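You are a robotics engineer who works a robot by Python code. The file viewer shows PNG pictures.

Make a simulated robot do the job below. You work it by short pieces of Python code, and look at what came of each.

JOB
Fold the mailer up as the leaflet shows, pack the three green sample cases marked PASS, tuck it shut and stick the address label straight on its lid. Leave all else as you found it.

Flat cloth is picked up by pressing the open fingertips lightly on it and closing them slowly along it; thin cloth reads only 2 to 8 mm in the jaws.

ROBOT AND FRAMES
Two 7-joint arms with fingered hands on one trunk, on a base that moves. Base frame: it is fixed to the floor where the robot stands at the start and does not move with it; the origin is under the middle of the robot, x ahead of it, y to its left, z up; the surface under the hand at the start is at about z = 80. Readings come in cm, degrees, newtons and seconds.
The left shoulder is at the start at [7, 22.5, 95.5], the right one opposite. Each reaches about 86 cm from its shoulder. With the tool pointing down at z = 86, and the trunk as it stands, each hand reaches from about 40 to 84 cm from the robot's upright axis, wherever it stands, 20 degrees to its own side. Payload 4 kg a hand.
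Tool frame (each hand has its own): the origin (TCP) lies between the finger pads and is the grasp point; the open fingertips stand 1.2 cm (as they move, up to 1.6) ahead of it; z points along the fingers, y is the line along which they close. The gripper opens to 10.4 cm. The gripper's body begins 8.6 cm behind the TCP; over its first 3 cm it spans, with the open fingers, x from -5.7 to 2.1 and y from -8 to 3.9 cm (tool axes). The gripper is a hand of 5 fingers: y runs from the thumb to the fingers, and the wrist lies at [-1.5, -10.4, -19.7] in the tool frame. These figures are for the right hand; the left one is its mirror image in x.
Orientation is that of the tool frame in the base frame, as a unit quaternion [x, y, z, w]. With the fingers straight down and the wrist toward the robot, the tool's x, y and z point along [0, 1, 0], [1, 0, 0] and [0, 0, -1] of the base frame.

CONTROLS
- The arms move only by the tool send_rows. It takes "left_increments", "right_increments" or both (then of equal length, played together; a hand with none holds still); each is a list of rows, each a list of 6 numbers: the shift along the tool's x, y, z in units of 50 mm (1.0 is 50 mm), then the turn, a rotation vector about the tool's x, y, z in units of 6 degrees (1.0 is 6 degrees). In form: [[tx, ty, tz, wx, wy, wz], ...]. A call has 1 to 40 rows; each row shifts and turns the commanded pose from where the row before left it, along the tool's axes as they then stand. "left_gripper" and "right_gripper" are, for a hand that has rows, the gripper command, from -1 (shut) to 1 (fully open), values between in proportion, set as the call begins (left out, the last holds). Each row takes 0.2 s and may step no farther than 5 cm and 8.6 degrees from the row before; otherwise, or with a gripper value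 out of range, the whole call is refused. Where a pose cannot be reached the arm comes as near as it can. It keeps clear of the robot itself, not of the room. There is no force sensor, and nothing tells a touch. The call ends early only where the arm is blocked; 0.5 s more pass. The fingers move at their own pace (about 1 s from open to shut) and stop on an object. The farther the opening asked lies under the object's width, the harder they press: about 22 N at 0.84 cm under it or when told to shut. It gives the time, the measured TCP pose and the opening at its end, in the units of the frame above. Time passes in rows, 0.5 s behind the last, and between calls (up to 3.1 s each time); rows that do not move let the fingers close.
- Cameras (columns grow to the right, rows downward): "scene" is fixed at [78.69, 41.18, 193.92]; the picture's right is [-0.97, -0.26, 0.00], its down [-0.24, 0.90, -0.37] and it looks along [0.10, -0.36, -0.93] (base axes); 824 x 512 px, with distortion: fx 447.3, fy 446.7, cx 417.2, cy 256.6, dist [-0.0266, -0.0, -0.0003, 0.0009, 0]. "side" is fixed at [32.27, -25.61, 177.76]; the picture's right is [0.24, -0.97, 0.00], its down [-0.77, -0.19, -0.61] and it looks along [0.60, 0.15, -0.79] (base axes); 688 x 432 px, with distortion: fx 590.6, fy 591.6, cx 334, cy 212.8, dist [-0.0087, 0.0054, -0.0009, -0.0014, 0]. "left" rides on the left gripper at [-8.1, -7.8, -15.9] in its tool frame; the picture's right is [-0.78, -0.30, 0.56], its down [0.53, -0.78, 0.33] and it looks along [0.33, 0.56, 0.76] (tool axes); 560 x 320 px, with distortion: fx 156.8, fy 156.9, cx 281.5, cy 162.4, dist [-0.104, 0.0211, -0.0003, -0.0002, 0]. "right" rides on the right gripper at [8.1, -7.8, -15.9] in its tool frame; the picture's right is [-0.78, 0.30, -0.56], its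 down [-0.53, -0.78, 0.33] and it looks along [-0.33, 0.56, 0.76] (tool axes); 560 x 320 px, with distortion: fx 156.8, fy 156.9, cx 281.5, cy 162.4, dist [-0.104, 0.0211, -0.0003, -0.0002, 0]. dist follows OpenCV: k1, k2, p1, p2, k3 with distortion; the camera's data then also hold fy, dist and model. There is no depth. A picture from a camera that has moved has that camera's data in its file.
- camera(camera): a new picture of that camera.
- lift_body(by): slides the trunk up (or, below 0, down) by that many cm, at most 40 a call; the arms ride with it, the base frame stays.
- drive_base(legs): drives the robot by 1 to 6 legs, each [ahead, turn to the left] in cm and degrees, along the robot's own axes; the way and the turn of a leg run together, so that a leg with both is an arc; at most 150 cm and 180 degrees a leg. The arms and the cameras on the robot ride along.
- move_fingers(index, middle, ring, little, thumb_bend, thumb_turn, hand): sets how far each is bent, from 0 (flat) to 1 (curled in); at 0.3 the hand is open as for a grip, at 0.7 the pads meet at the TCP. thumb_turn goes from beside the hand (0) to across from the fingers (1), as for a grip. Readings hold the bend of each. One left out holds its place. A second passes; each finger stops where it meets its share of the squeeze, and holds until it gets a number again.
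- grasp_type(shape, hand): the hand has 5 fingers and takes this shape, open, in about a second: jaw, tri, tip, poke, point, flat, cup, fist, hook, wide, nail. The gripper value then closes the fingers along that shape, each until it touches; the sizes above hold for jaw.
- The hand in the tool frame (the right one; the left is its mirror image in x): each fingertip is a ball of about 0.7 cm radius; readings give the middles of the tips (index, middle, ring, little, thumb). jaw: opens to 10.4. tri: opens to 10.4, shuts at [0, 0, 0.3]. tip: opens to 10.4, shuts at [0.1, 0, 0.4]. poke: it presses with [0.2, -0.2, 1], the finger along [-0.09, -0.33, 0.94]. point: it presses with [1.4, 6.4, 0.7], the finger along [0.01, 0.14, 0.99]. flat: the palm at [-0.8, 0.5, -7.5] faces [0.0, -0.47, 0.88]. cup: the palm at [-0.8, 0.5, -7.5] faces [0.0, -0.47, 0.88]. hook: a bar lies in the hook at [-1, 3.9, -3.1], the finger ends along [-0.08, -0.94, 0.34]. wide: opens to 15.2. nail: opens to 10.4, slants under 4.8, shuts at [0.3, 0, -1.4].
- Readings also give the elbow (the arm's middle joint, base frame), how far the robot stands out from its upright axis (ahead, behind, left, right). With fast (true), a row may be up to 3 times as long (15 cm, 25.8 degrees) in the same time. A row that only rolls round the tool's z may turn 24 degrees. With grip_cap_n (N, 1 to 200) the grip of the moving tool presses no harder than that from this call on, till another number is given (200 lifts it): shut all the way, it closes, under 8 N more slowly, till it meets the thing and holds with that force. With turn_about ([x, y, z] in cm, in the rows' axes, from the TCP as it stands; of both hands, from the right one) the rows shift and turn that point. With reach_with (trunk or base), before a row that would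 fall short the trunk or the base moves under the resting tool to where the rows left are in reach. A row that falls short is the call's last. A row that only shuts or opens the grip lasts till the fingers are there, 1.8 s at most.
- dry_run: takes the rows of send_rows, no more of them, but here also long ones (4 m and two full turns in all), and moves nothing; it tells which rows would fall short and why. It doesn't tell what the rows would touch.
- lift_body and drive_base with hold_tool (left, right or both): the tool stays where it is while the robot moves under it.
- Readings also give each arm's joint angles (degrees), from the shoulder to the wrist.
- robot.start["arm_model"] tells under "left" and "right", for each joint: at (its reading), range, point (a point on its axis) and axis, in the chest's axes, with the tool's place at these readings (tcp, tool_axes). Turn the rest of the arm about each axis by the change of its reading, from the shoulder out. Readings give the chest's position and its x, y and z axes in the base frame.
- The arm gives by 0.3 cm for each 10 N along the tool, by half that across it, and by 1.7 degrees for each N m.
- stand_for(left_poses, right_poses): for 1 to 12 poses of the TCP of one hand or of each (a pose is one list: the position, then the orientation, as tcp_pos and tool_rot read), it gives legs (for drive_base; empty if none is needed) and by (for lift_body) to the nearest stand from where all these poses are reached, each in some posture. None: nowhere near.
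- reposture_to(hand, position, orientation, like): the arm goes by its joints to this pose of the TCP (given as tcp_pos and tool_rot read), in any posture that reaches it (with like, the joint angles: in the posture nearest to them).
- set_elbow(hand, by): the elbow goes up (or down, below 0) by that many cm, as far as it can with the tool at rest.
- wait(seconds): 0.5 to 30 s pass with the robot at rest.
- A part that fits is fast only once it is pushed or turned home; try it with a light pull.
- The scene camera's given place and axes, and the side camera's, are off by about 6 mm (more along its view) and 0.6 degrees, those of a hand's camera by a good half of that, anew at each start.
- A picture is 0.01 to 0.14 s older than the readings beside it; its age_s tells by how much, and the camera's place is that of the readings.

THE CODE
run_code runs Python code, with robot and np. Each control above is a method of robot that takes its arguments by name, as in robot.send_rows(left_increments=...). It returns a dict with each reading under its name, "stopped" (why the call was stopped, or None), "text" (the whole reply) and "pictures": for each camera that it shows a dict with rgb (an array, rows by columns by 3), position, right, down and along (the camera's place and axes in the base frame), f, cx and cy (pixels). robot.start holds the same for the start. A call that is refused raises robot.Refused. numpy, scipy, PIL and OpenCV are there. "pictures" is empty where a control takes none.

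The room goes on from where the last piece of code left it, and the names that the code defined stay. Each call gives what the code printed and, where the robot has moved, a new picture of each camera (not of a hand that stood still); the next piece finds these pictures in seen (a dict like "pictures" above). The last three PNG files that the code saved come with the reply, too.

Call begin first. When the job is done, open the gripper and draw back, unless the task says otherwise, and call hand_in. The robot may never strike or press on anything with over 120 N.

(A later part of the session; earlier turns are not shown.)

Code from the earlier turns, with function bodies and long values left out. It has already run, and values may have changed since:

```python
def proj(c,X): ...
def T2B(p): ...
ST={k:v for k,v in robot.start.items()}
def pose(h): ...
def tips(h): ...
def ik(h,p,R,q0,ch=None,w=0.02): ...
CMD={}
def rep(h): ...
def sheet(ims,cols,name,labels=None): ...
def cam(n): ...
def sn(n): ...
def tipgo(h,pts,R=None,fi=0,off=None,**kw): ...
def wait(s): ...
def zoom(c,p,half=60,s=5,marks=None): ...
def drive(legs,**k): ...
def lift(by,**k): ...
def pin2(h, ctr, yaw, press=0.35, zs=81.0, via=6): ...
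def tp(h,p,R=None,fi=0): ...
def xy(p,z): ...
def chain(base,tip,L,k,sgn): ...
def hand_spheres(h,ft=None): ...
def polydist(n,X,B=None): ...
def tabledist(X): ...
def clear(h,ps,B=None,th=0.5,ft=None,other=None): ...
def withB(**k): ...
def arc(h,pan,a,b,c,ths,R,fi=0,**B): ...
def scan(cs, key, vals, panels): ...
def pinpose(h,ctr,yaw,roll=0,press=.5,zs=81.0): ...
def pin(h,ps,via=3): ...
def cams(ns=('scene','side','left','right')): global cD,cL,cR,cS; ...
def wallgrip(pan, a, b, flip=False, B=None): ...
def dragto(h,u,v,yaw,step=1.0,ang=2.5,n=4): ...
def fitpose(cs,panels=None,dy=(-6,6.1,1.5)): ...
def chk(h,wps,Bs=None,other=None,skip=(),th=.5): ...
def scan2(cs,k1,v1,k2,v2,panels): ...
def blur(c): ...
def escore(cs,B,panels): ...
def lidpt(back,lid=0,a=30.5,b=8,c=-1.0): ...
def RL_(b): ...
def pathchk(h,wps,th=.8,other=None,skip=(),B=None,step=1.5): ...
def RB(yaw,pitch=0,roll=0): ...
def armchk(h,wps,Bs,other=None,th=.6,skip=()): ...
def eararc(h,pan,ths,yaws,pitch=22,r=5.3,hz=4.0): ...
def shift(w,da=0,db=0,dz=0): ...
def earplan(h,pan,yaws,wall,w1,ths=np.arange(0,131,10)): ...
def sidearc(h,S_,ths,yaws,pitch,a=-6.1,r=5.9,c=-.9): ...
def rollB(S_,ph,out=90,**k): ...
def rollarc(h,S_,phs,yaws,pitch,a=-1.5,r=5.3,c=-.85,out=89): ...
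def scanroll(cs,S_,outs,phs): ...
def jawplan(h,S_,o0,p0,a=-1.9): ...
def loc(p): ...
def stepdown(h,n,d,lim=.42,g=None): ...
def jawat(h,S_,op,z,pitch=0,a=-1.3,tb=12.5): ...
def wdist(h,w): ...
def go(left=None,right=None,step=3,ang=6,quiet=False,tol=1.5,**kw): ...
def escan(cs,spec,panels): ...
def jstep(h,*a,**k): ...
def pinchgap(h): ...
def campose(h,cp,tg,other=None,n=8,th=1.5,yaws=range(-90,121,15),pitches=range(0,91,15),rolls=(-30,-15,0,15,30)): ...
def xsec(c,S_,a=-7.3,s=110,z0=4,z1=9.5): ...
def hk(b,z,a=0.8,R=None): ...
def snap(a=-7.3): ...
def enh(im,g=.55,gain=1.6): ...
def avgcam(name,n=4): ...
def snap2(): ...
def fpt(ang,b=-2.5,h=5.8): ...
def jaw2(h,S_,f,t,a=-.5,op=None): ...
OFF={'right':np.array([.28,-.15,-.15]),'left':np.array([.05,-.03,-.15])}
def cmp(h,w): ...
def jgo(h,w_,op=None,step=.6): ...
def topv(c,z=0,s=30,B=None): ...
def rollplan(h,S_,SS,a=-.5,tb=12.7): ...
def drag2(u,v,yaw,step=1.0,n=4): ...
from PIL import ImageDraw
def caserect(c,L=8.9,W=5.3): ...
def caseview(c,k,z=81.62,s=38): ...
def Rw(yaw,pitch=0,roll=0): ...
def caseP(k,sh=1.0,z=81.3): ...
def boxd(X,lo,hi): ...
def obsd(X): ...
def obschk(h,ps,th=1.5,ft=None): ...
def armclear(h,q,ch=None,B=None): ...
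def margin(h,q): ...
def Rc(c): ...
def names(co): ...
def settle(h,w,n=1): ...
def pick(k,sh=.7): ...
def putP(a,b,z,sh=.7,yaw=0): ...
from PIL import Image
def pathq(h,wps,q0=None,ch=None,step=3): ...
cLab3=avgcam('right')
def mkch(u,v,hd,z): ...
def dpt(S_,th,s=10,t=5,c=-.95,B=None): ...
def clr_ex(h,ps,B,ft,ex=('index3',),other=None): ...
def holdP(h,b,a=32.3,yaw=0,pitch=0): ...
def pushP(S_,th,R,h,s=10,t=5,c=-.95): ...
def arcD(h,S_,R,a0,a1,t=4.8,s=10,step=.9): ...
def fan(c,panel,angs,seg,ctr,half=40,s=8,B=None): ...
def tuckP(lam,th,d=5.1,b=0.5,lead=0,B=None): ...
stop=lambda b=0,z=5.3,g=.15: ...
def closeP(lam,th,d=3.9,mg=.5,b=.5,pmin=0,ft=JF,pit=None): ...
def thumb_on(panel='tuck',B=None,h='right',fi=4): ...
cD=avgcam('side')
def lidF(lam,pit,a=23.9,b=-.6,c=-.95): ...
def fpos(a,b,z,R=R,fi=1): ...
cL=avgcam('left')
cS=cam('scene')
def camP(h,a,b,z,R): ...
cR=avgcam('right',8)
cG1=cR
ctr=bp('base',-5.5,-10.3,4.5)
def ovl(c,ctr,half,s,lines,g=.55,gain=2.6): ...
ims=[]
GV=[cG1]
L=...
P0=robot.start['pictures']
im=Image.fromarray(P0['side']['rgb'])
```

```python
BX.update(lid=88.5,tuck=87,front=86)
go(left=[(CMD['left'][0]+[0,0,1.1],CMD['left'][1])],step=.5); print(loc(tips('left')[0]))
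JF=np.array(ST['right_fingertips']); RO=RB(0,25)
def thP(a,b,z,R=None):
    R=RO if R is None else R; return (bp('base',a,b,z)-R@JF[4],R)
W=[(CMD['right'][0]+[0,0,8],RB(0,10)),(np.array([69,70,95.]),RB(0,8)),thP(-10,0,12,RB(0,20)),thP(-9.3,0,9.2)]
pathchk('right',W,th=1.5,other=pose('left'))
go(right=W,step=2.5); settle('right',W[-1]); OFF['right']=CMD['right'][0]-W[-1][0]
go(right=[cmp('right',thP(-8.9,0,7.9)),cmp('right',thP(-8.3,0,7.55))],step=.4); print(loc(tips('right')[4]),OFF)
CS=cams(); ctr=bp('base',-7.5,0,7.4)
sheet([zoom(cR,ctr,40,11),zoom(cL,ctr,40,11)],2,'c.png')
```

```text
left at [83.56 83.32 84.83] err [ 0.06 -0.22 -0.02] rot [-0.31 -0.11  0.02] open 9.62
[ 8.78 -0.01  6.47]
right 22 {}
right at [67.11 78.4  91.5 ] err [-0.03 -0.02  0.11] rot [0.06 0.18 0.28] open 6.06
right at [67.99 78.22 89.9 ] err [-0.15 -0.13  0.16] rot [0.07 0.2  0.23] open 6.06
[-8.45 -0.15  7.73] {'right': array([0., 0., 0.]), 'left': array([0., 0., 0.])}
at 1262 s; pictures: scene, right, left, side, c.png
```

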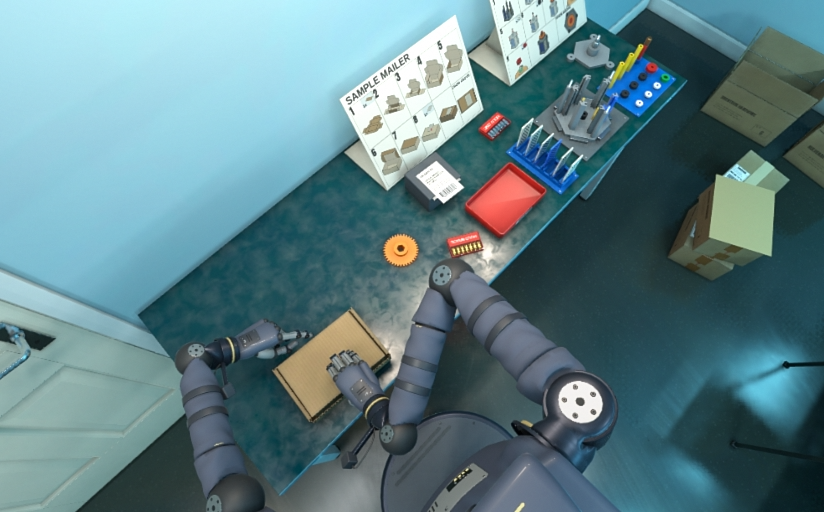

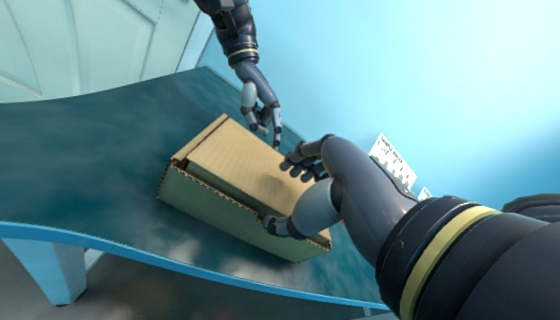

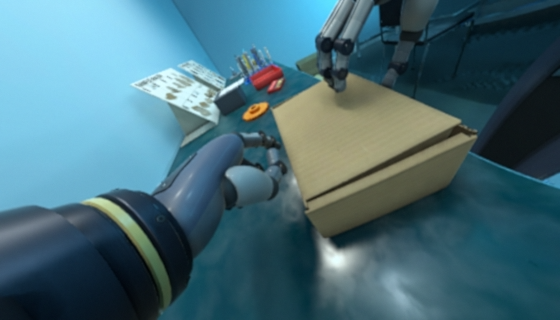

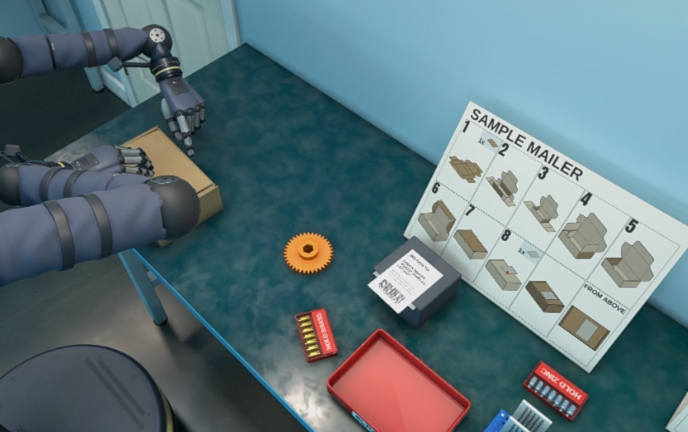

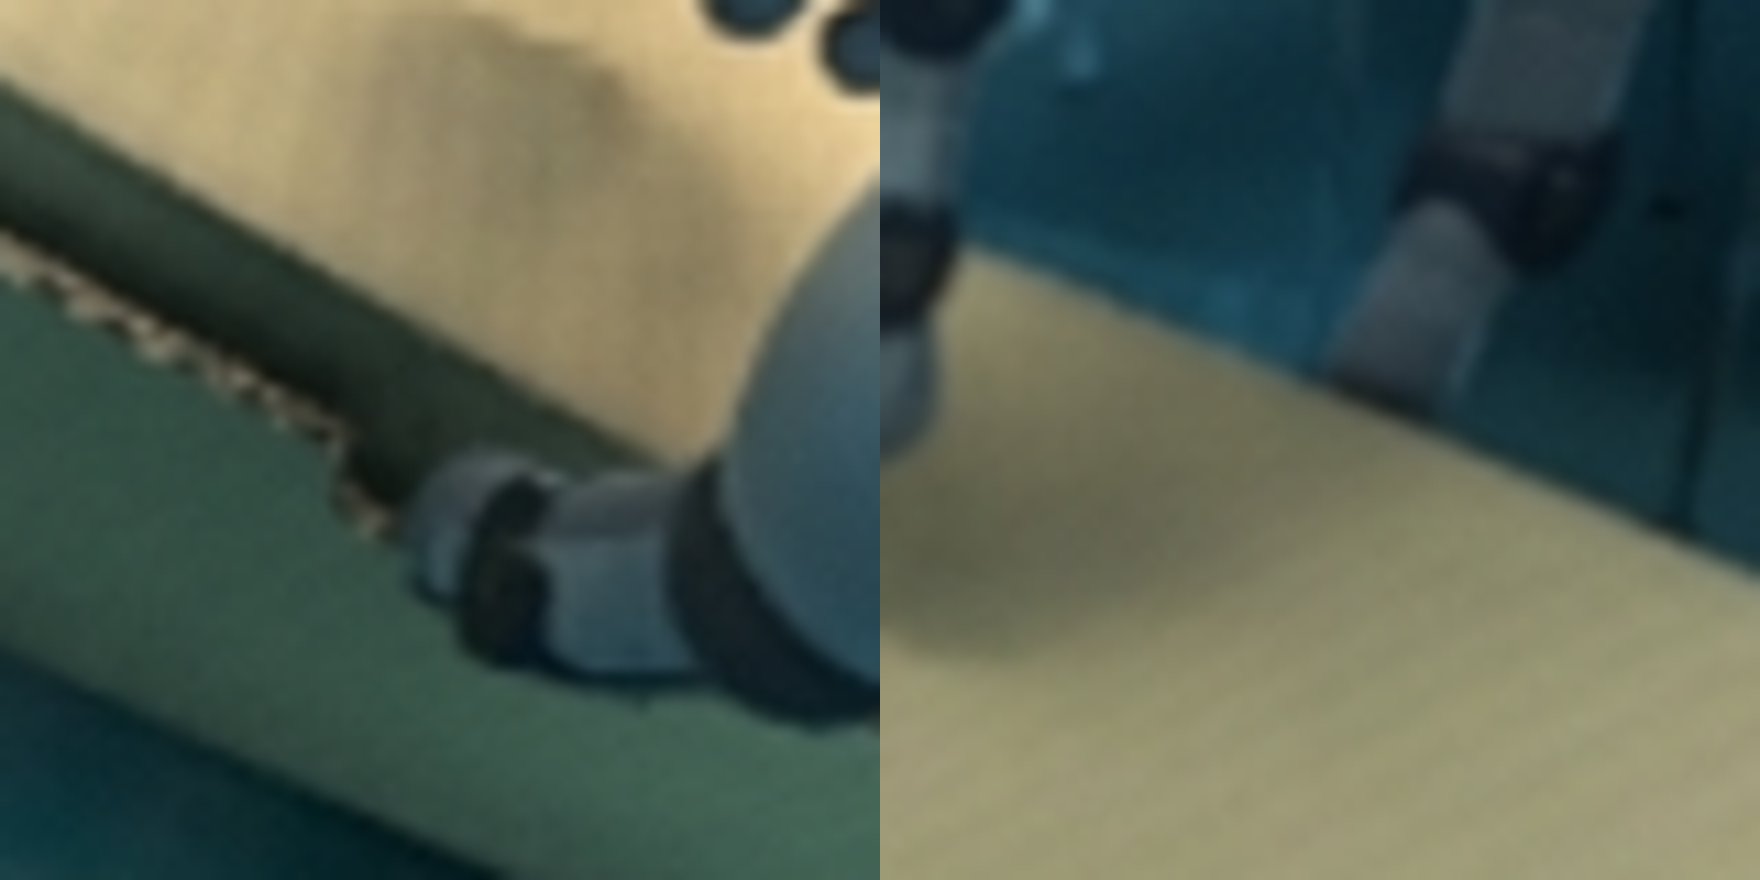

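```python
for a in (-7.9,-7.6,-7.35,-7.1,-6.9):
    go(right=[thP(a,.1,7.35)],step=.15,quiet=True)
    t=loc(tips('right')[4]); print(a,t,ST['right_fingertips'][4],loc(tips('left')[0]))
    if a-t[0]>.5: break
aT=a
go(right=[thP(aT+.02,.1,8.3),thP(aT+.15,.1,9.5)],step=.25); print(loc(tips('right')[4]))
CS=cams(); Bq=withB(lid=80,tuck=91)
sheet([view(cR,bp('base',-4,3,7),90,size=900,B=Bq),view(cL,bp('base',-3,10,7),100,size=900,B=Bq)],2,'c.png')
```

```text
-7.9 [-8.17  0.02  7.56] [-0.01, -3.82, 0.3] [8.82 0.01 6.5 ]
-7.6 [-7.85  0.03  7.45] [-0.01, -3.82, 0.3] [8.82 0.01 6.51]
-7.35 [-7.92  0.11  7.44] [0.09, -3.94, 0.3] [8.81 0.01 6.51]
right at [68.96 78.31 91.74] err [-0.28 -0.07  0.05] rot [-0.    0.09  0.27] open 6.01
[-7.5  -0.03  9.62]
at 1266 s; pictures: scene, right, side, c.png
```

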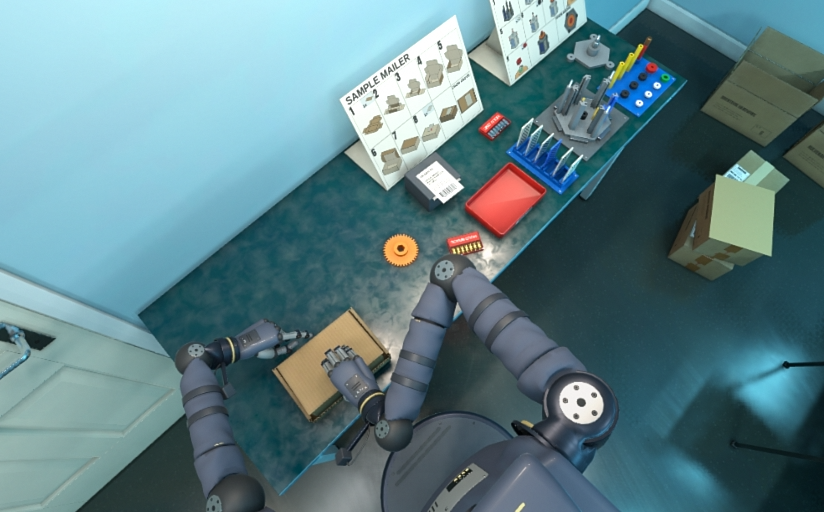

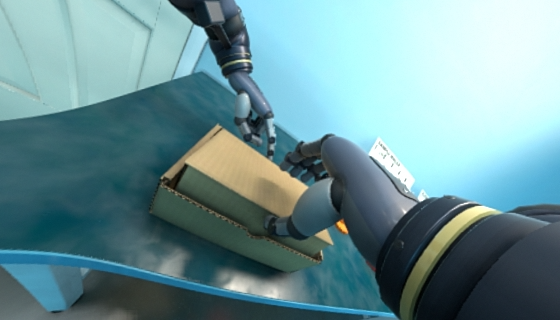

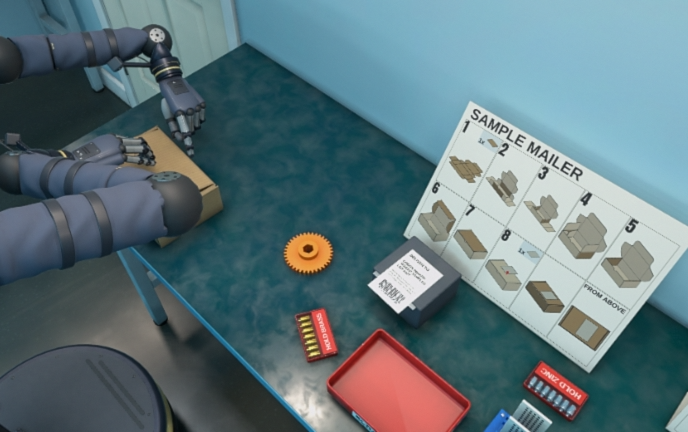

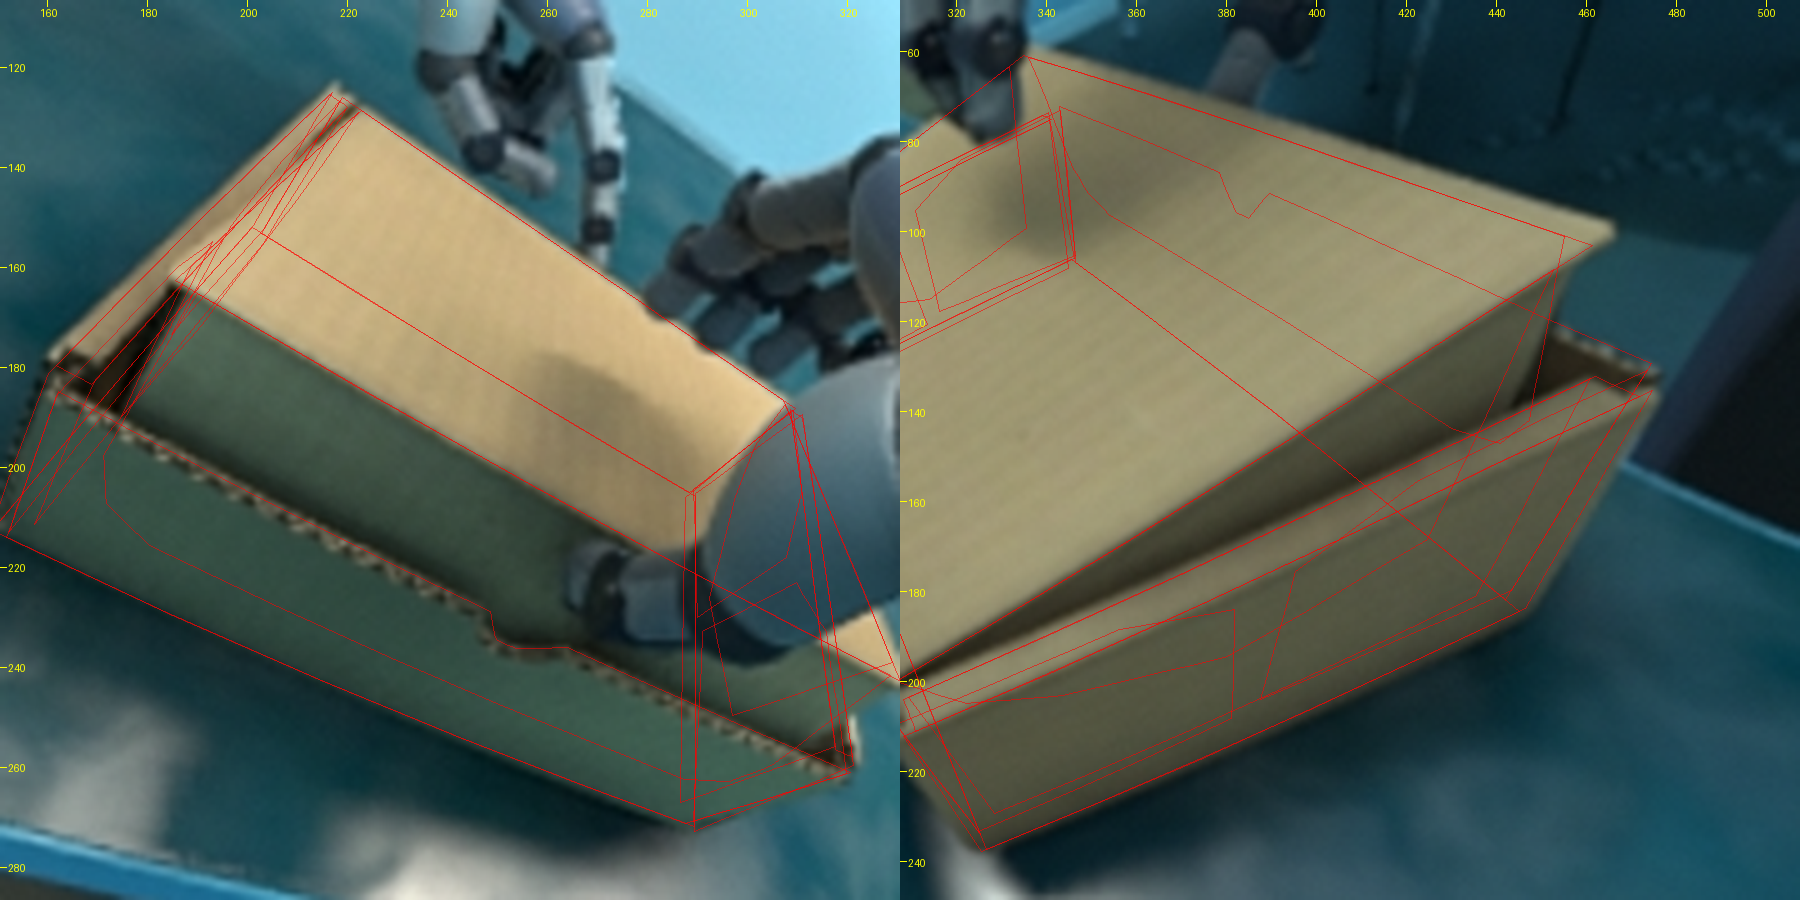

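```python
def arcT(ph,r): return thP(7.65-r*np.cos(np.radians(ph)),.1,7.2+r*np.sin(np.radians(ph)))
go(right=[arcT(p,r) for p,r in [(14,14.95),(19,14.88),(24,14.8)]],step=.35); print(loc(tips('right')[4]),ST['right_fingertips'][4])
c1=cam('right')
go(right=[arcT(p,r) for p,r in [(29,14.85),(34,14.95),(39,15.1)]],step=.35); print(loc(tips('right')[4]),ST['right_fingertips'][4])
CS=cams(); Bq=withB(lid=50,tuck=75)
sheet([view(c1,bp('base',-4,3,9),90,size=640,B=withB(lid=65,tuck=100)),view(cR,bp('base',-4,3,9),90,size=640,B=Bq),view(cL,bp('base',-3,10,9),120,size=640,B=Bq)],3,'c.png')
```

```text
right at [70.14 78.25 95.64] err [-0.43 -0.04  0.23] rot [0.13 0.3  0.24] open 6.06
[-6.4   0.09 13.38] [0.06, -3.94, 0.35]
right at [72.26 78.06 99.2 ] err [-0.09 -0.12  0.31] rot [0.07 0.2  0.23] open 5.98
[-4.17 -0.11 17.03] [-0.09, -3.82, 0.3]
at 1272 s; pictures: scene, right, side, c.png
```

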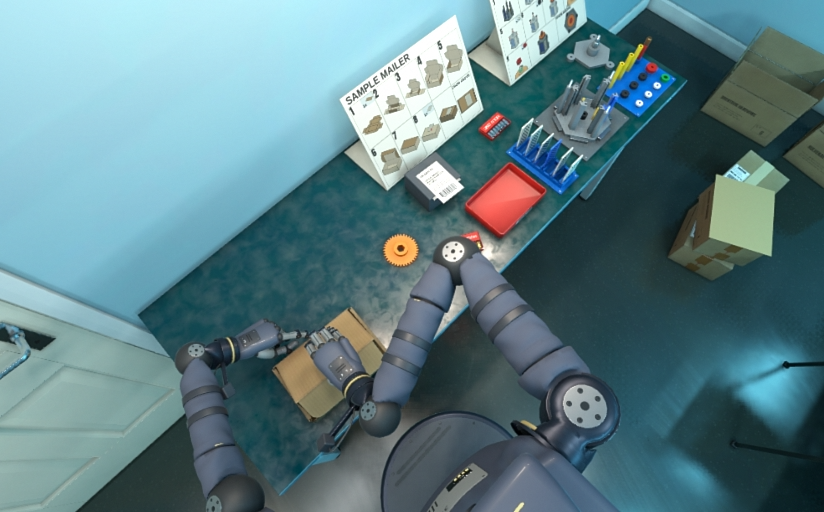

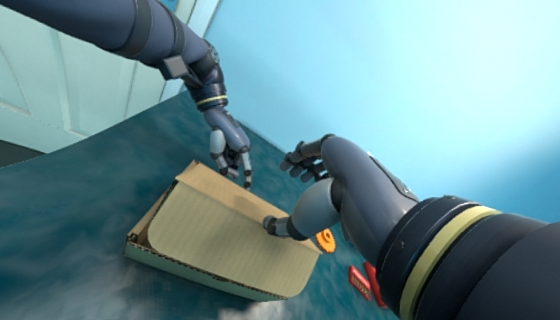

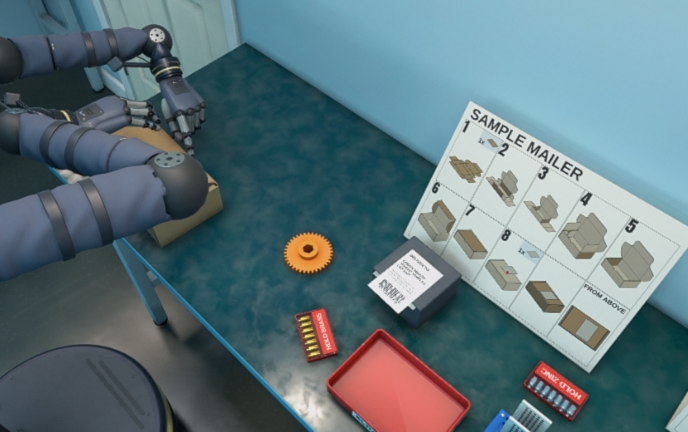

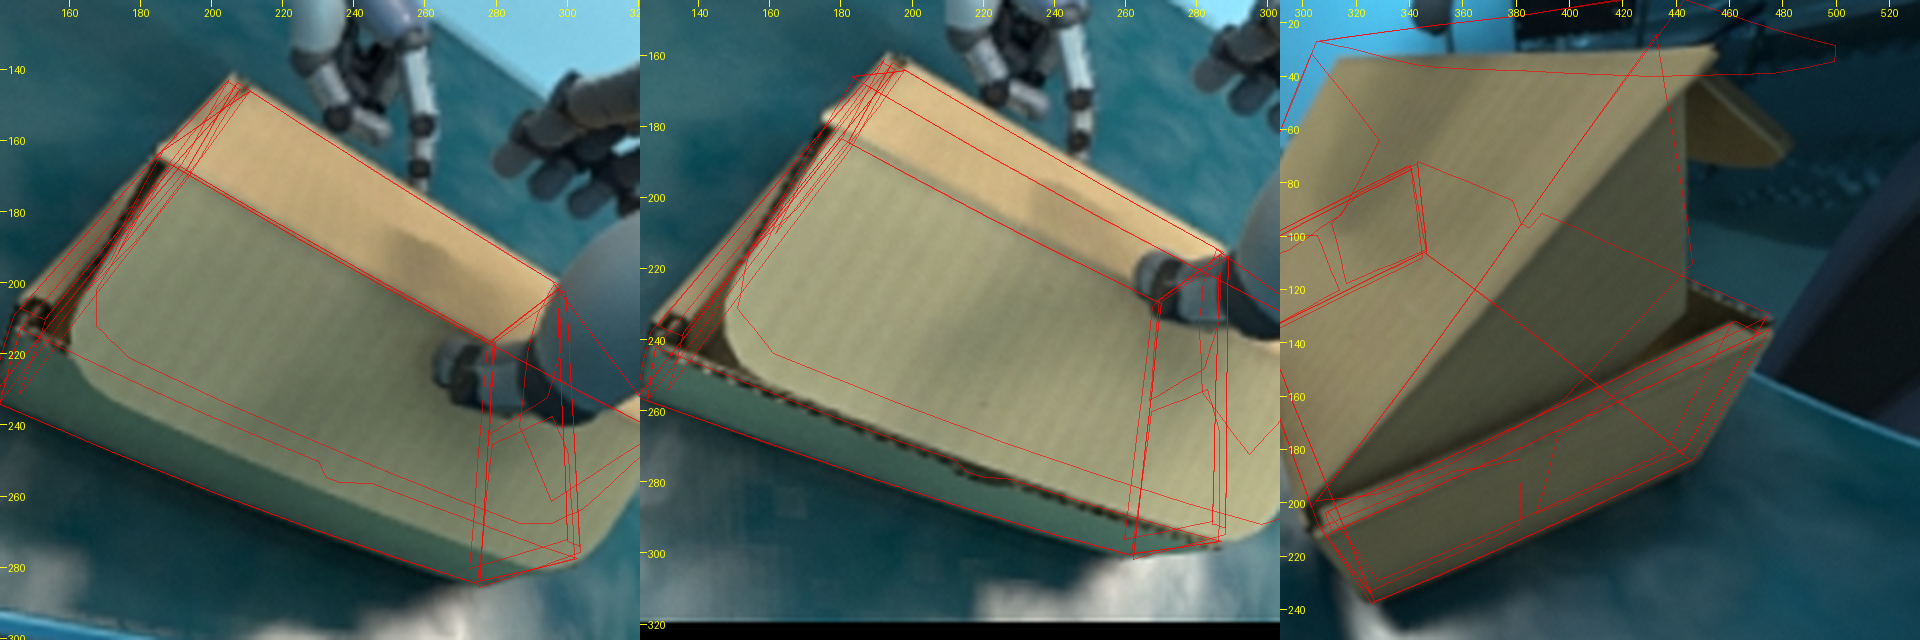

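```python
go(right=[shift(CMD['right'],-3,0,4),(bp('base',-12,-6,17),RB(0,25))],step=2,quiet=True)
go(left=[shift(CMD['left'],1.2,0,0),shift(CMD['left'],1.5,6,5),shift(CMD['left'],-2,20,10)],step=2)
BX.update(lid=58,tuck=76)
cS=avgcam('scene'); cD=avgcam('side'); cL=avgcam('left'); cR=avgcam('right')
edgefit([cS,cD,cL,cR],['u','v','yaw'],panels=['base','outL','outR','rimL','front'],rng=(3,2,2,2),it=4)
edgefit([cS,cD,cL,cR],['lid','tuck'],panels=['lid','tuck'],rng=(6,4,3,2,2,2))
ctr=bp('base',0,0,9)
sheet([view(cR,ctr,90,size=900),view(cL,ctr,90,size=900),view(cS,ctr,80,size=900),view(cD,ctr,80,size=900)],2,'c.png')
```

```text
right hand would fall short: row 8, 9 (row 8: joint 4, 6 at its end (1 is at the shoulder); short by 0.5 cm and 0.0 degrees; the last pose is in reach with the trunk moved by 10.0 cm; with reach_with the robot looks for a place from which the rows are in reach)
right fingertips at the last pose, as now bent (base frame): [[92.1, 31.3, 98.6], [91.1, 29.8, 98.7], [90.0, 28.5, 99.0], [89.0, 27.4, 100.2], [86.0, 34.5, 95.6]]
Traceback (most recent call last):
  File "code248", line 1, in <module>
    go(right=[shift(CMD['right'],-3,0,4),(bp('base',-12,-6,17),RB(0,25))],step=2,quiet=True)
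    ~~^^^^^^^^^^^^^^^^^^^^^^^^^^^^^^^^^^^^^^^^^^^^^^^^^^^^^^^^^^^^^^^^^^^^^^^^^^^^^^^^^^^^^^
  File "code88", line 8, in go
    if not d['text'].startswith('every row is in reach'): print(d['text']); raise Halt('dry run')
                                                                            ^^^^^^^^^^^^^^^^^^^^^
Halt: dry run
at 1272 s; pictures: scene, side
```

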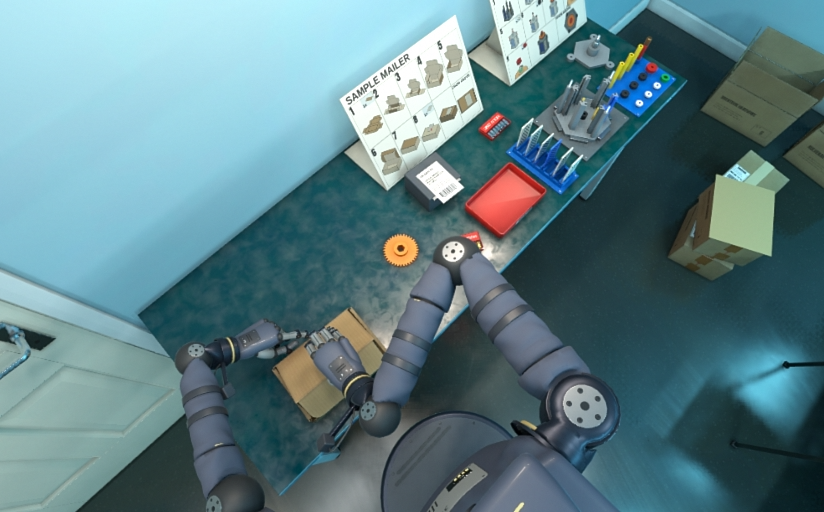

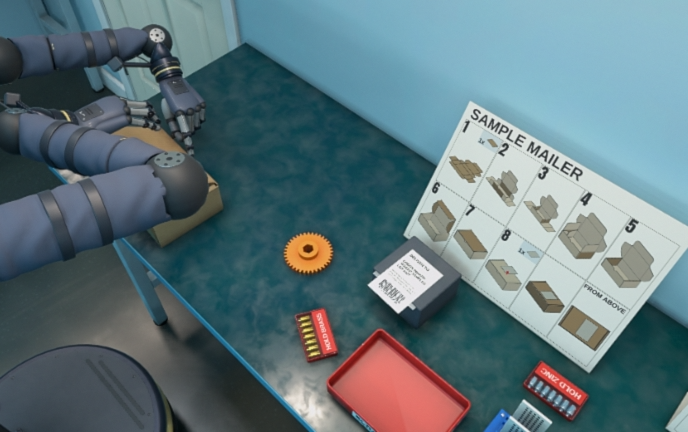

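```python
go(right=[shift(CMD['right'],-1,0,3),(bp('base',-6,-14,21),RB(35,15)),(bp('base',-4,-22,14),RB(60,15))],step=2,quiet=True)
go(left=[shift(CMD['left'],1.2,0,0),shift(CMD['left'],1.2,6,4),shift(CMD['left'],0,20,10),shift(CMD['left'],-8,22,10)],step=2)
BX.update(lid=58,tuck=76)
cS=avgcam('scene'); cD=avgcam('side'); cL=avgcam('left'); cR=avgcam('right')
edgefit([cS,cD,cL,cR],['u','v','yaw'],panels=['base','outL','outR','rimL','front'],rng=(3,2,2,2),it=4)
edgefit([cS,cD,cL,cR],['lid','tuck'],panels=['lid','tuck'],rng=(6,4,3,2,2,2))
ctr=bp('base',0,0,9)
sheet([view(cR,ctr,90,size=900),view(cL,ctr,90,size=900),view(cS,ctr,80,size=900),view(cD,ctr,80,size=900)],2,'c.png')
```

```text
right hand would fall short: row 7, 8, 9, 10 (row 7: joint 4 at its end (1 is at the shoulder); short by 1.7 cm and 4.0 degrees; another posture of the arm reaches the last pose; with reach_with the robot looks for a place from which the rows are in reach)
right fingertips at the last pose, as now bent (base frame): [[89.6, 17.2, 94.9], [90.4, 15.6, 95.0], [91.0, 14.0, 95.3], [91.7, 12.7, 96.6], [83.4, 13.3, 93.1]]
Traceback (most recent call last):
  File "code249", line 1, in <module>
    go(right=[shift(CMD['right'],-1,0,3),(bp('base',-6,-14,21),RB(35,15)),(bp('base',-4,-22,14),RB(60,15))],step=2,quiet=True)
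    ~~^^^^^^^^^^^^^^^^^^^^^^^^^^^^^^^^^^^^^^^^^^^^^^^^^^^^^^^^^^^^^^^^^^^^^^^^^^^^^^^^^^^^^^^^^^^^^^^^^^^^^^^^^^^^^^^^^^^^^^^^
  File "code88", line 8, in go
    if not d['text'].startswith('every row is in reach'): print(d['text']); raise Halt('dry run')
                                                                            ^^^^^^^^^^^^^^^^^^^^^
Halt: dry run
at 1272 s; pictures: scene, side
```

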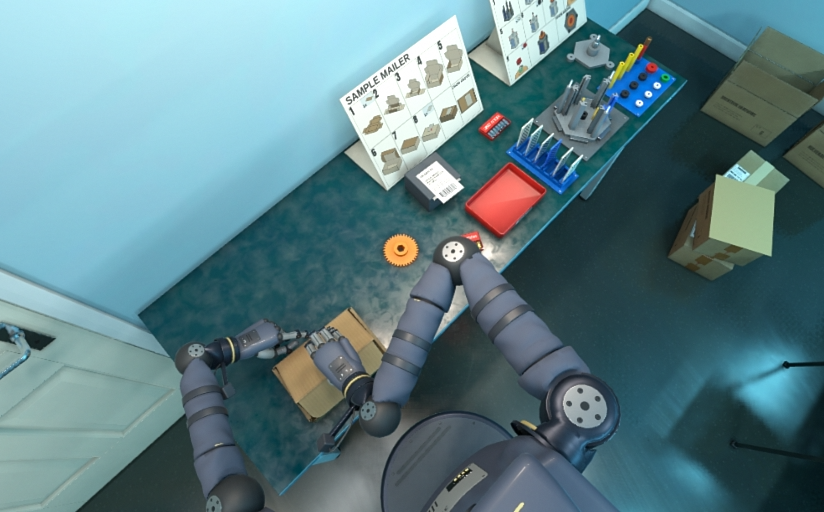

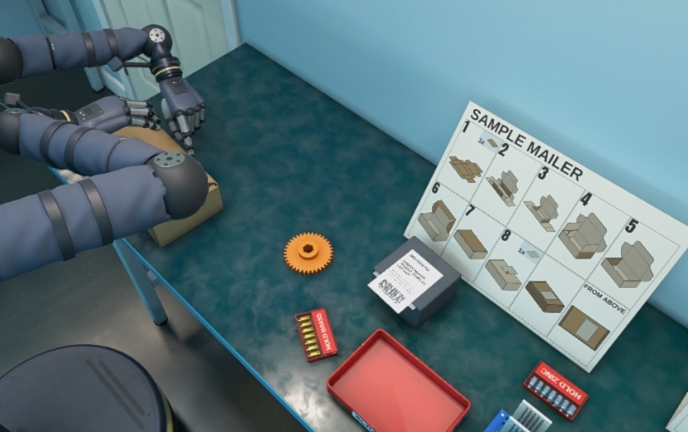

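```python
go(left=[shift(CMD['left'],1.2,0,0),shift(CMD['left'],1.2,6,4),shift(CMD['left'],0,20,10),shift(CMD['left'],-8,22,10)],step=2)
W=[shift(CMD['right'],0,0,3),(bp('base',1,-6,22),RB(30,8)),(bp('base',0,-18,20),RB(70,5)),(bp('base',-2,-22,13),RB(80,10))]
print([round(wdist('right',w)) for w in W]); pathchk('right',W,th=2,other=pose('left'),B=withB(lid=58,tuck=76))
go(right=W,step=2,quiet=True)
BX.update(lid=58,tuck=76)
cS=avgcam('scene'); cD=avgcam('side'); cL=avgcam('left'); cR=avgcam('right')
edgefit([cS,cD,cL,cR],['u','v','yaw'],panels=['base','outL','outR','rimL','front'],rng=(3,2,2,2),it=4)
edgefit([cS,cD,cL,cR],['lid','tuck'],panels=['lid','tuck'],rng=(6,4,3,2,2,2))
ctr=bp('base',0,0,9)
sheet([view(cR,ctr,90,size=900),view(cL,ctr,90,size=900),view(cS,ctr,80,size=900),view(cD,ctr,80,size=900)],2,'c.png')
```

```text
left at [ 77.01 105.96  94.88] err [ 0.04 -0.07  0.03] rot [-0.28 -0.1   0.16] open 9.62
[32, 32, 37, 39]
right 24 {}
{'u': 73.17, 'v': 78.15, 'yaw': -3.38} n [212, 48, 118, 148] med 0.69
{'lid': 55.4, 'tuck': 79.55} n [140, 114, 84, 122] med 0.51
at 1281 s; pictures: scene, right, left, side, c.png
```

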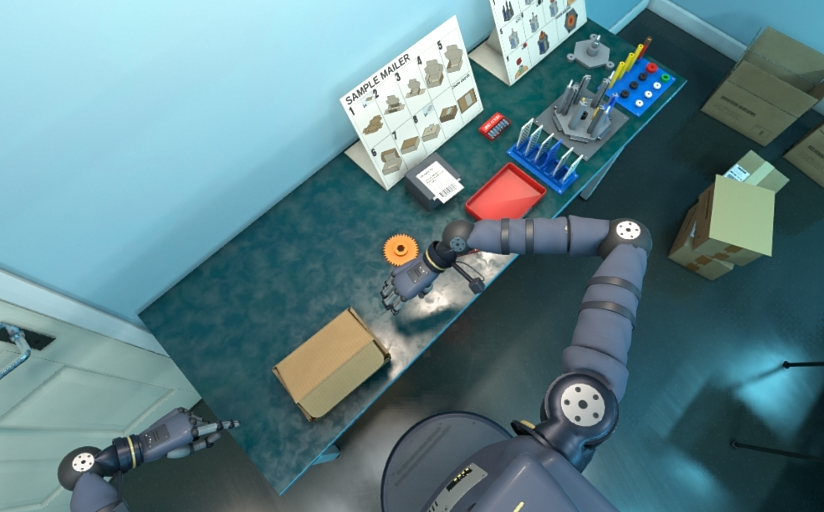

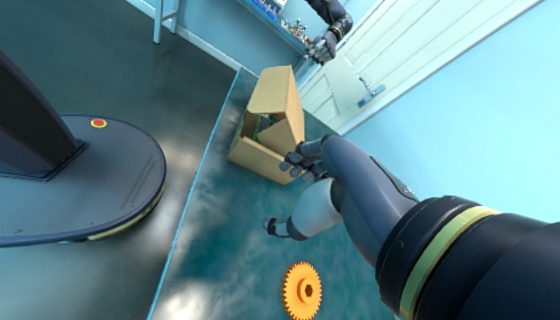

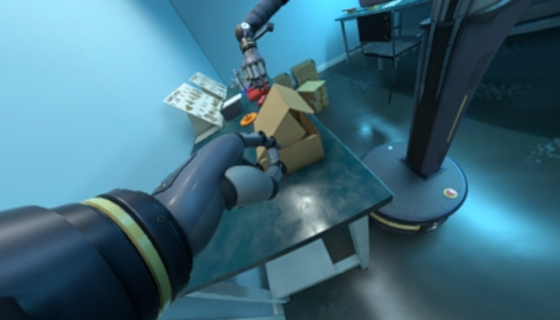

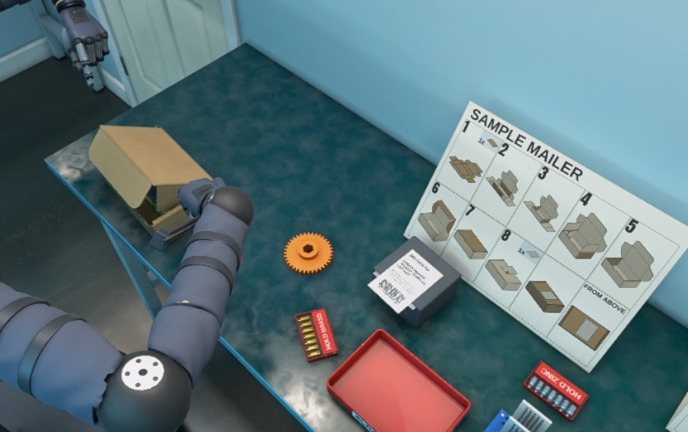

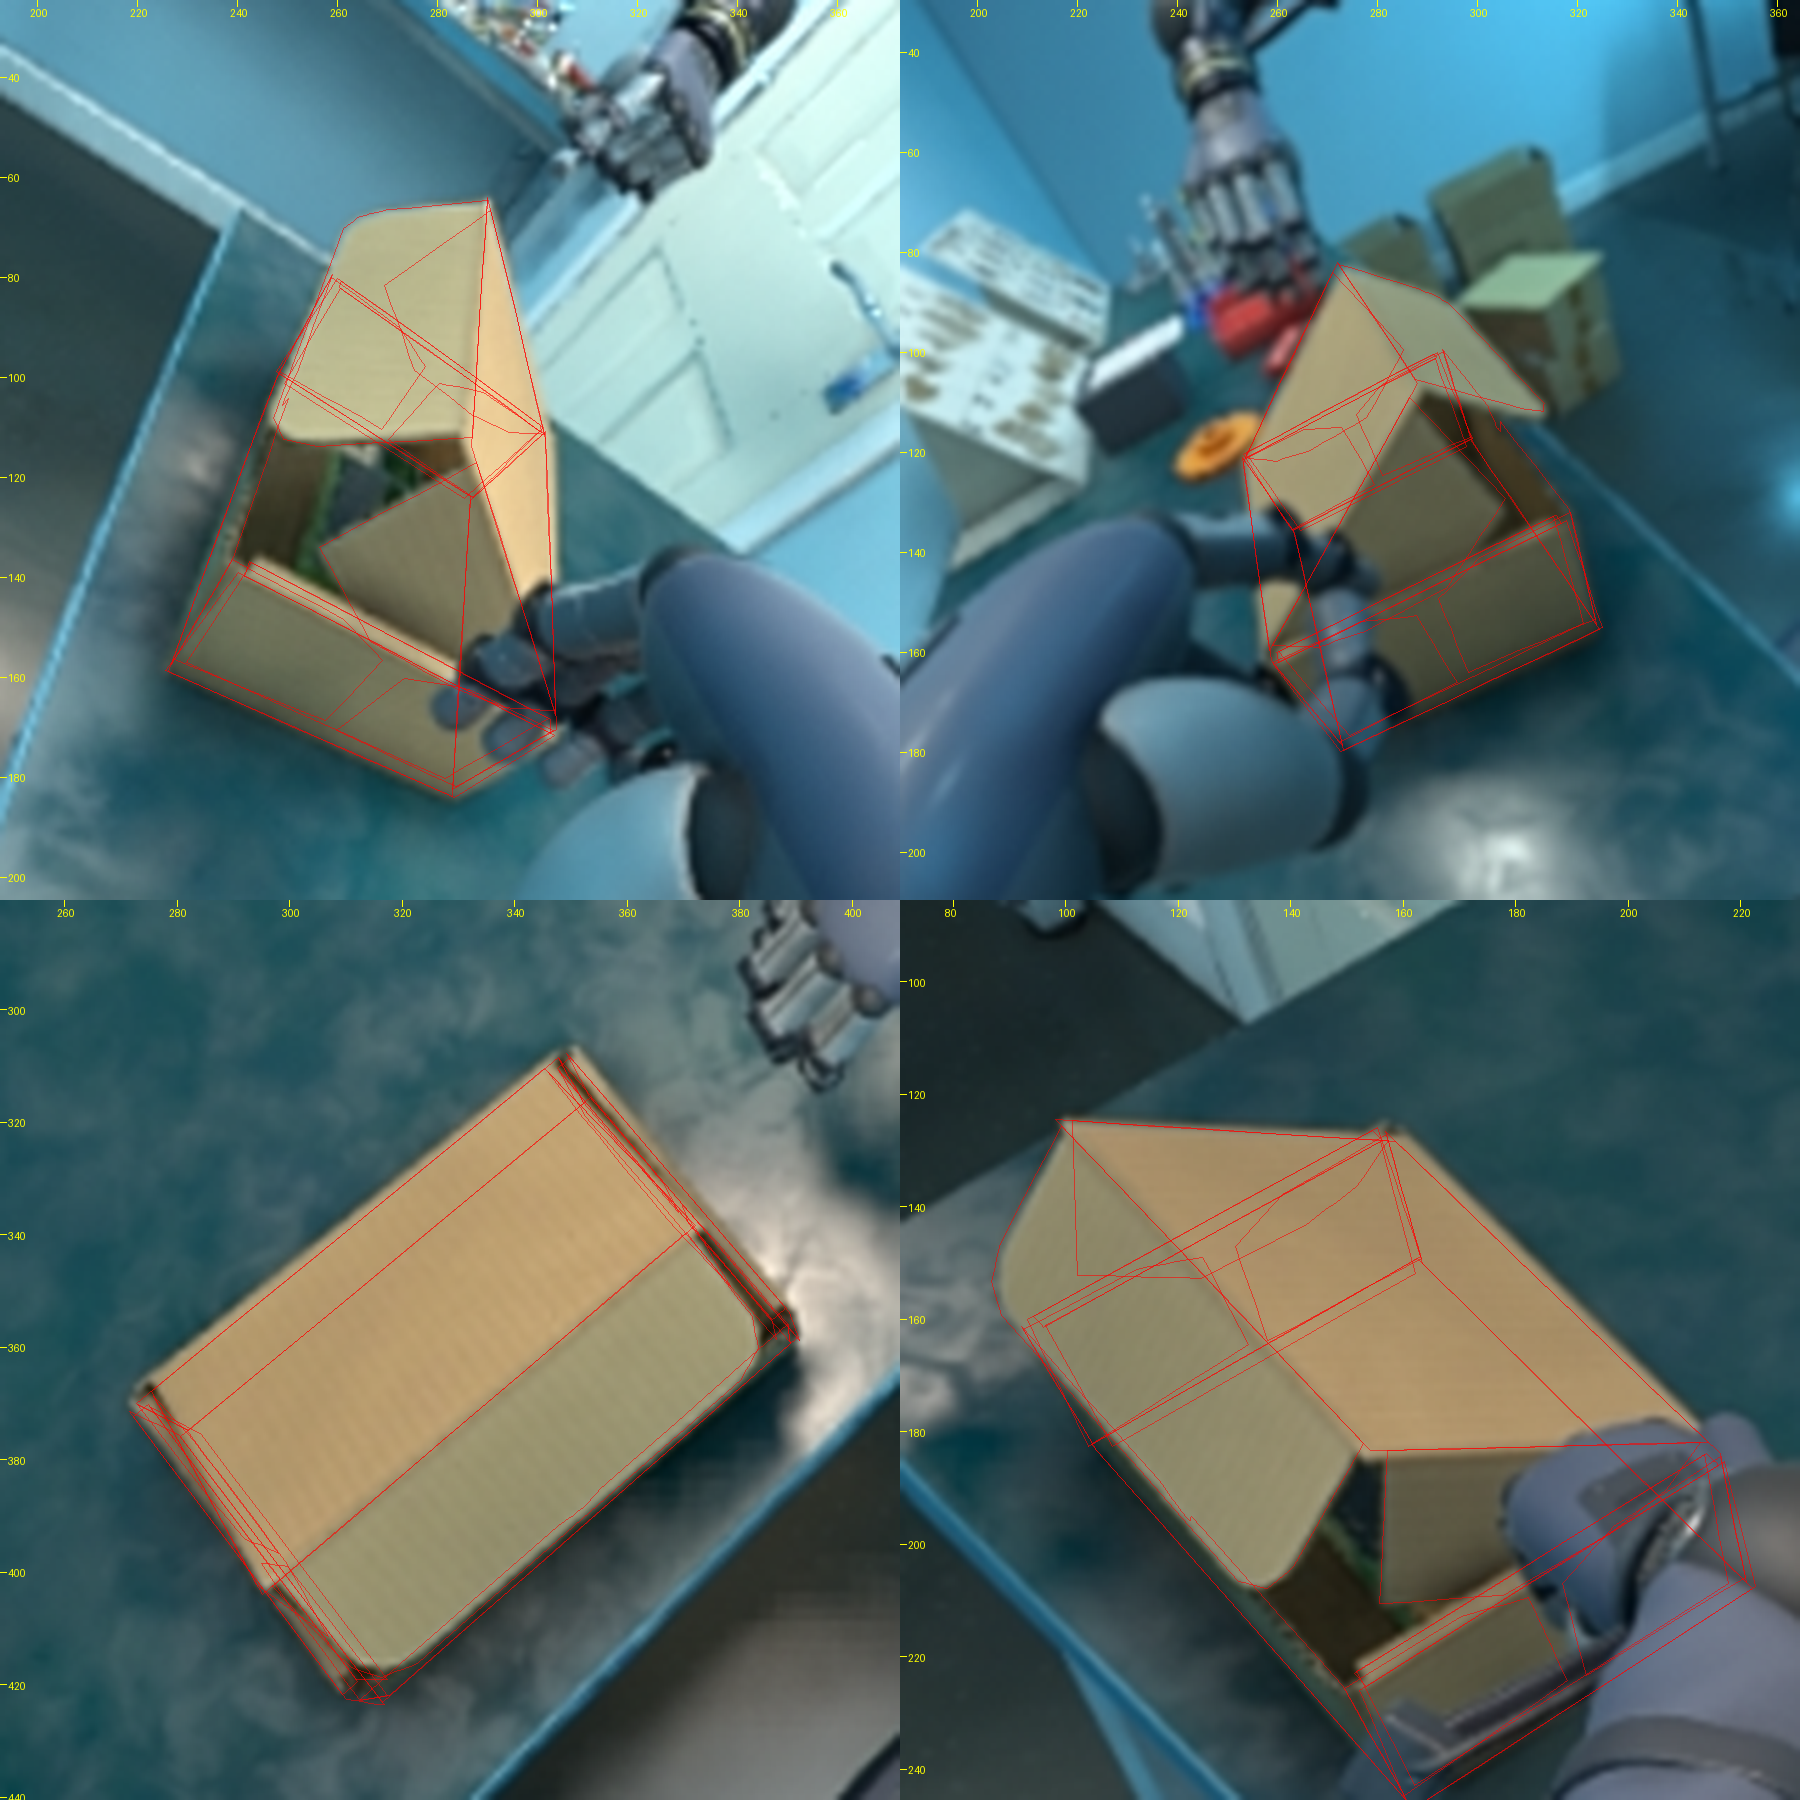

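```python
PTL=np.array(ST['left_fingertips'])
def opP(l,t,R,d=4.6,b=8.0,c=.75):
    Bq=withB(lid=l,tuck=t); return (bp('tuck',29.05+d,b,c,Bq)-R@PTL[0],R),Bq
for l,t,c in [(55,79.5,1.1),(40,72,.75),(20,68,.75),(0,66,.75),(-20,66,.75),(-35,66,.75)]:
    res=[]
    for yaw in range(-105,-14,15):
      for pit in range(45,106,15):
        for rol in (-30,0,30):
            R=RB(yaw,pit,rol); w,Bq=opP(l,t,R,c=c); cl=clr_ex('left',w,Bq,PTL)
            if cl[0]>.25 and 30<wdist('left',w)<58:
                q,e=ik('left',w[0],w[1],np.array(ST['left_joint angles']))
                if e<.05 and margin('left',q)[1]>8: res.append((round(float(cl[0]),2),cl[1],yaw,pit,rol,margin('left',q)[1]))
    res.sort(reverse=True); print(l,len(res),res[:9])
```

```text
55 2 [(0.42, 'dustL', -75, 60, -30, 19), (0.35, 'dustL', -105, 60, 0, 16)]
40 0 []
20 11 [(0.74, 'tuck', -15, 90, 30, 37), (0.54, 'table', -30, 90, 0, 15), (0.54, 'table', -60, 90, 30, 15), (0.31, 'tuck', -15, 75, 30, 30), (0.31, 'tuck', -30, 75, 30, 27), (0.31, 'tuck', -45, 75, 30, 15), (0.3, 'tuck', -15, 75, -30, 26), (0.29, 'tuck', -60, 75, 30, 24), (0.27, 'tuck', -30, 75, -30, 30)]
0 19 [(0.99, 'tuck', -30, 75, 30, 29), (0.98, 'tuck', -15, 75, 30, 32), (0.94, 'tuck', -45, 75, 30, 18), (0.91, 'tuck', -15, 75, 0, 28), (0.81, 'tuck', -30, 75, 0, 26), (0.58, 'tuck', -30, 60, 30, 16), (0.57, 'tuck', -15, 60, 30, 19), (0.53, 'tuck', -45, 60, 30, 18), (0.46, 'dustL', -15, 75, -30, 28)]
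-20 15 [(1.15, 'tuck', -30, 60, 30, 24), (1.14, 'tuck', -15, 60, 30, 26), (0.98, 'dustL', -15, 60, 0, 24), (0.79, 'dustL', -15, 75, 30, 38), (0.78, 'tuck', -30, 45, 30, 14), (0.76, 'tuck', -15, 45, 30, 18), (0.71, 'tuck', -45, 45, 30, 17), (0.56, 'tuck', -60, 45, 30, 27), (0.44, 'tuck', -30, 45, 0, 17)]
-35 12 [(1.17, 'tuck', -15, 45, 30, 24), (0.87, 'dustL', -30, 45, 30, 12), (0.75, 'dustL', -15, 60, 30, 35), (0.66, 'tuck', -75, 45, 30, 47), (0.52, 'tuck', -90, 60, 30, 37), (0.46, 'dustL', -45, 45, 0, 42), (0.39, 'tuck', -30, 45, -30, 46), (0.37, 'dustL', -60, 60, 0, 38), (0.31, 'tuck', -90, 45, 30, 45)]
at 1281 s; pictures: none, as the robot has not moved
```

```python
import inspect
CS=cams()
print(PAN if not isinstance(PAN,dict) else {k:v for k,v in PAN.items()})
ctr=bp('base',0,0,5)
a=enh(zoom(cS,ctr,(90,80),5),.6,1.8); b=enh(zoom(cD,ctr,(90,80),5),.6,1.8)
sheet([a,b],2,'a.png')
sheet([Image.fromarray(cL['rgb']).resize((980,560)),Image.fromarray(cR['rgb']).resize((980,560))],2,'b.png')
sheet([Image.fromarray(cS['rgb']),Image.fromarray(cD['rgb'])],2,'c.png')
for h in ['left','right']: rep(h)
```

```text
{'base': (None, None, [(-7.4, 11.65), (7.4, 11.65), (7.4, -11.65), (-7.4, -11.65)]), 'front': ('base', ((-7.4, 0), (0, 1)), [(-7.4, 11.25), (-14.8, 11.25), (-14.8, 1.1), (-13.75, 0.3), (-13.75, -0.3), (-14.8, -1.1), (-14.8, -11.25), (-7.4, -11.25)]), 'back': ('base', ((7.4, 0), (0, -1)), [(7.4, 11.25), (14.6, 11.25), (14.6, -11.25), (7.4, -11.25)]), 'lid': ('back', ((14.6, 0), (0, -1)), [(14.6, 10.5), (29.05, 10.5), (29.05, -10.5), (14.6, -10.5)]), 'tuck': ('lid', ((29.05, 0), (0, -1)), [(29.05, 10.05), (34, 10.05), (35.3, 9.5), (35.9, 8.2), (35.9, -8.2), (35.3, -9.5), (34, -10.05), (29.05, -10.05)]), 'feL': ('front', ((0, 11.25), (1, 0)), [(-7.8, 11.25), (-7.8, 18.3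), (-13.0, 18.3), (-14.25, 15.9), (-14.65, 11.25)]), 'beL': ('back', ((0, 11.25), (1, 0)), [(7.7, 11.25), (7.7, 18.3), (12.9, 18.3), (14.15, 15.9), (14.45, 11.25)]), 'dustL': ('lid', ((0, 10.5), (1, 0)), [(14.95, 10.5), (15.6, 12.6), (17.3, 14.4), (21, 16.9), (26.2, 16.9), (28.4, 10.5)]), 'outL': ('base', ((0, 11.65), (1, 0)), [(-7.55, 11.65), (-7.55, 18.85), (7.55, 18.85), (7.55, 11.65)]), 'rimL': ('outL', ((0, 18.85), (1, 0)), [(-7.3, 18.85), (-7.3, 19.6), (7.3, 19.6), (7.3, 18.85)]), 'inL': ('rimL', ((0, 19.6), (1, 0)), [(-7.2, 19.6), (-6.85, 26.7), (6.85, 26.7), (7.2, 19.6)]), 'feR': ('front', ((0, -11.25), (-1, 0)), [(-7.8, -11.25), (-7.8, -18.3), (-13.0, -18.3), (-14.25, -15.9), (-14.65, -11.25)]), 'beR': ('back', ((0, -11.25), (-1, 0)), [(7.7, -11.25), (7.7, -18.3), (12.9, -18.3), (14.15, -15.9), (14.45, -11.25)]), 'dustR': ('lid', ((0, -10.5), (-1, 0)), [(14.95, -10.5), (15.6, -12.6), (17.3, -14.4), (21, -16.9), (26.2, -16.9), (28.4, -10.5)]), 'outR': ('base', ((0, -11.65), (-1, 0)), [(-7.55, -11.65), (-7.55, -18.85), (7.55, -18.85), (7.55, -11.65)]), 'rimR': ('outR', ((0, -18.85), (-1, 0)), [(-7.3, -18.85), (-7.3, -19.6), (7.3, -19.6), (7.3, -18.85)]), 'inR': ('rimR', ((0, -19.6), (-1, 0)), [(-7.2, -19.6), (-6.85, -26.7), (6.85, -26.7), (7.2, -19.6)])}
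left at [ 77.15 105.82  94.77] err [ 0.18 -0.21 -0.08] rot [-0.27 -0.08  0.27] open 9.62
right at [69.39 56.13 93.55] err [-0.25 -0.07  0.25] rot [0.21 0.18 0.3 ] open 5.98
at 1281 s; pictures: a.png, b.png, c.png
```

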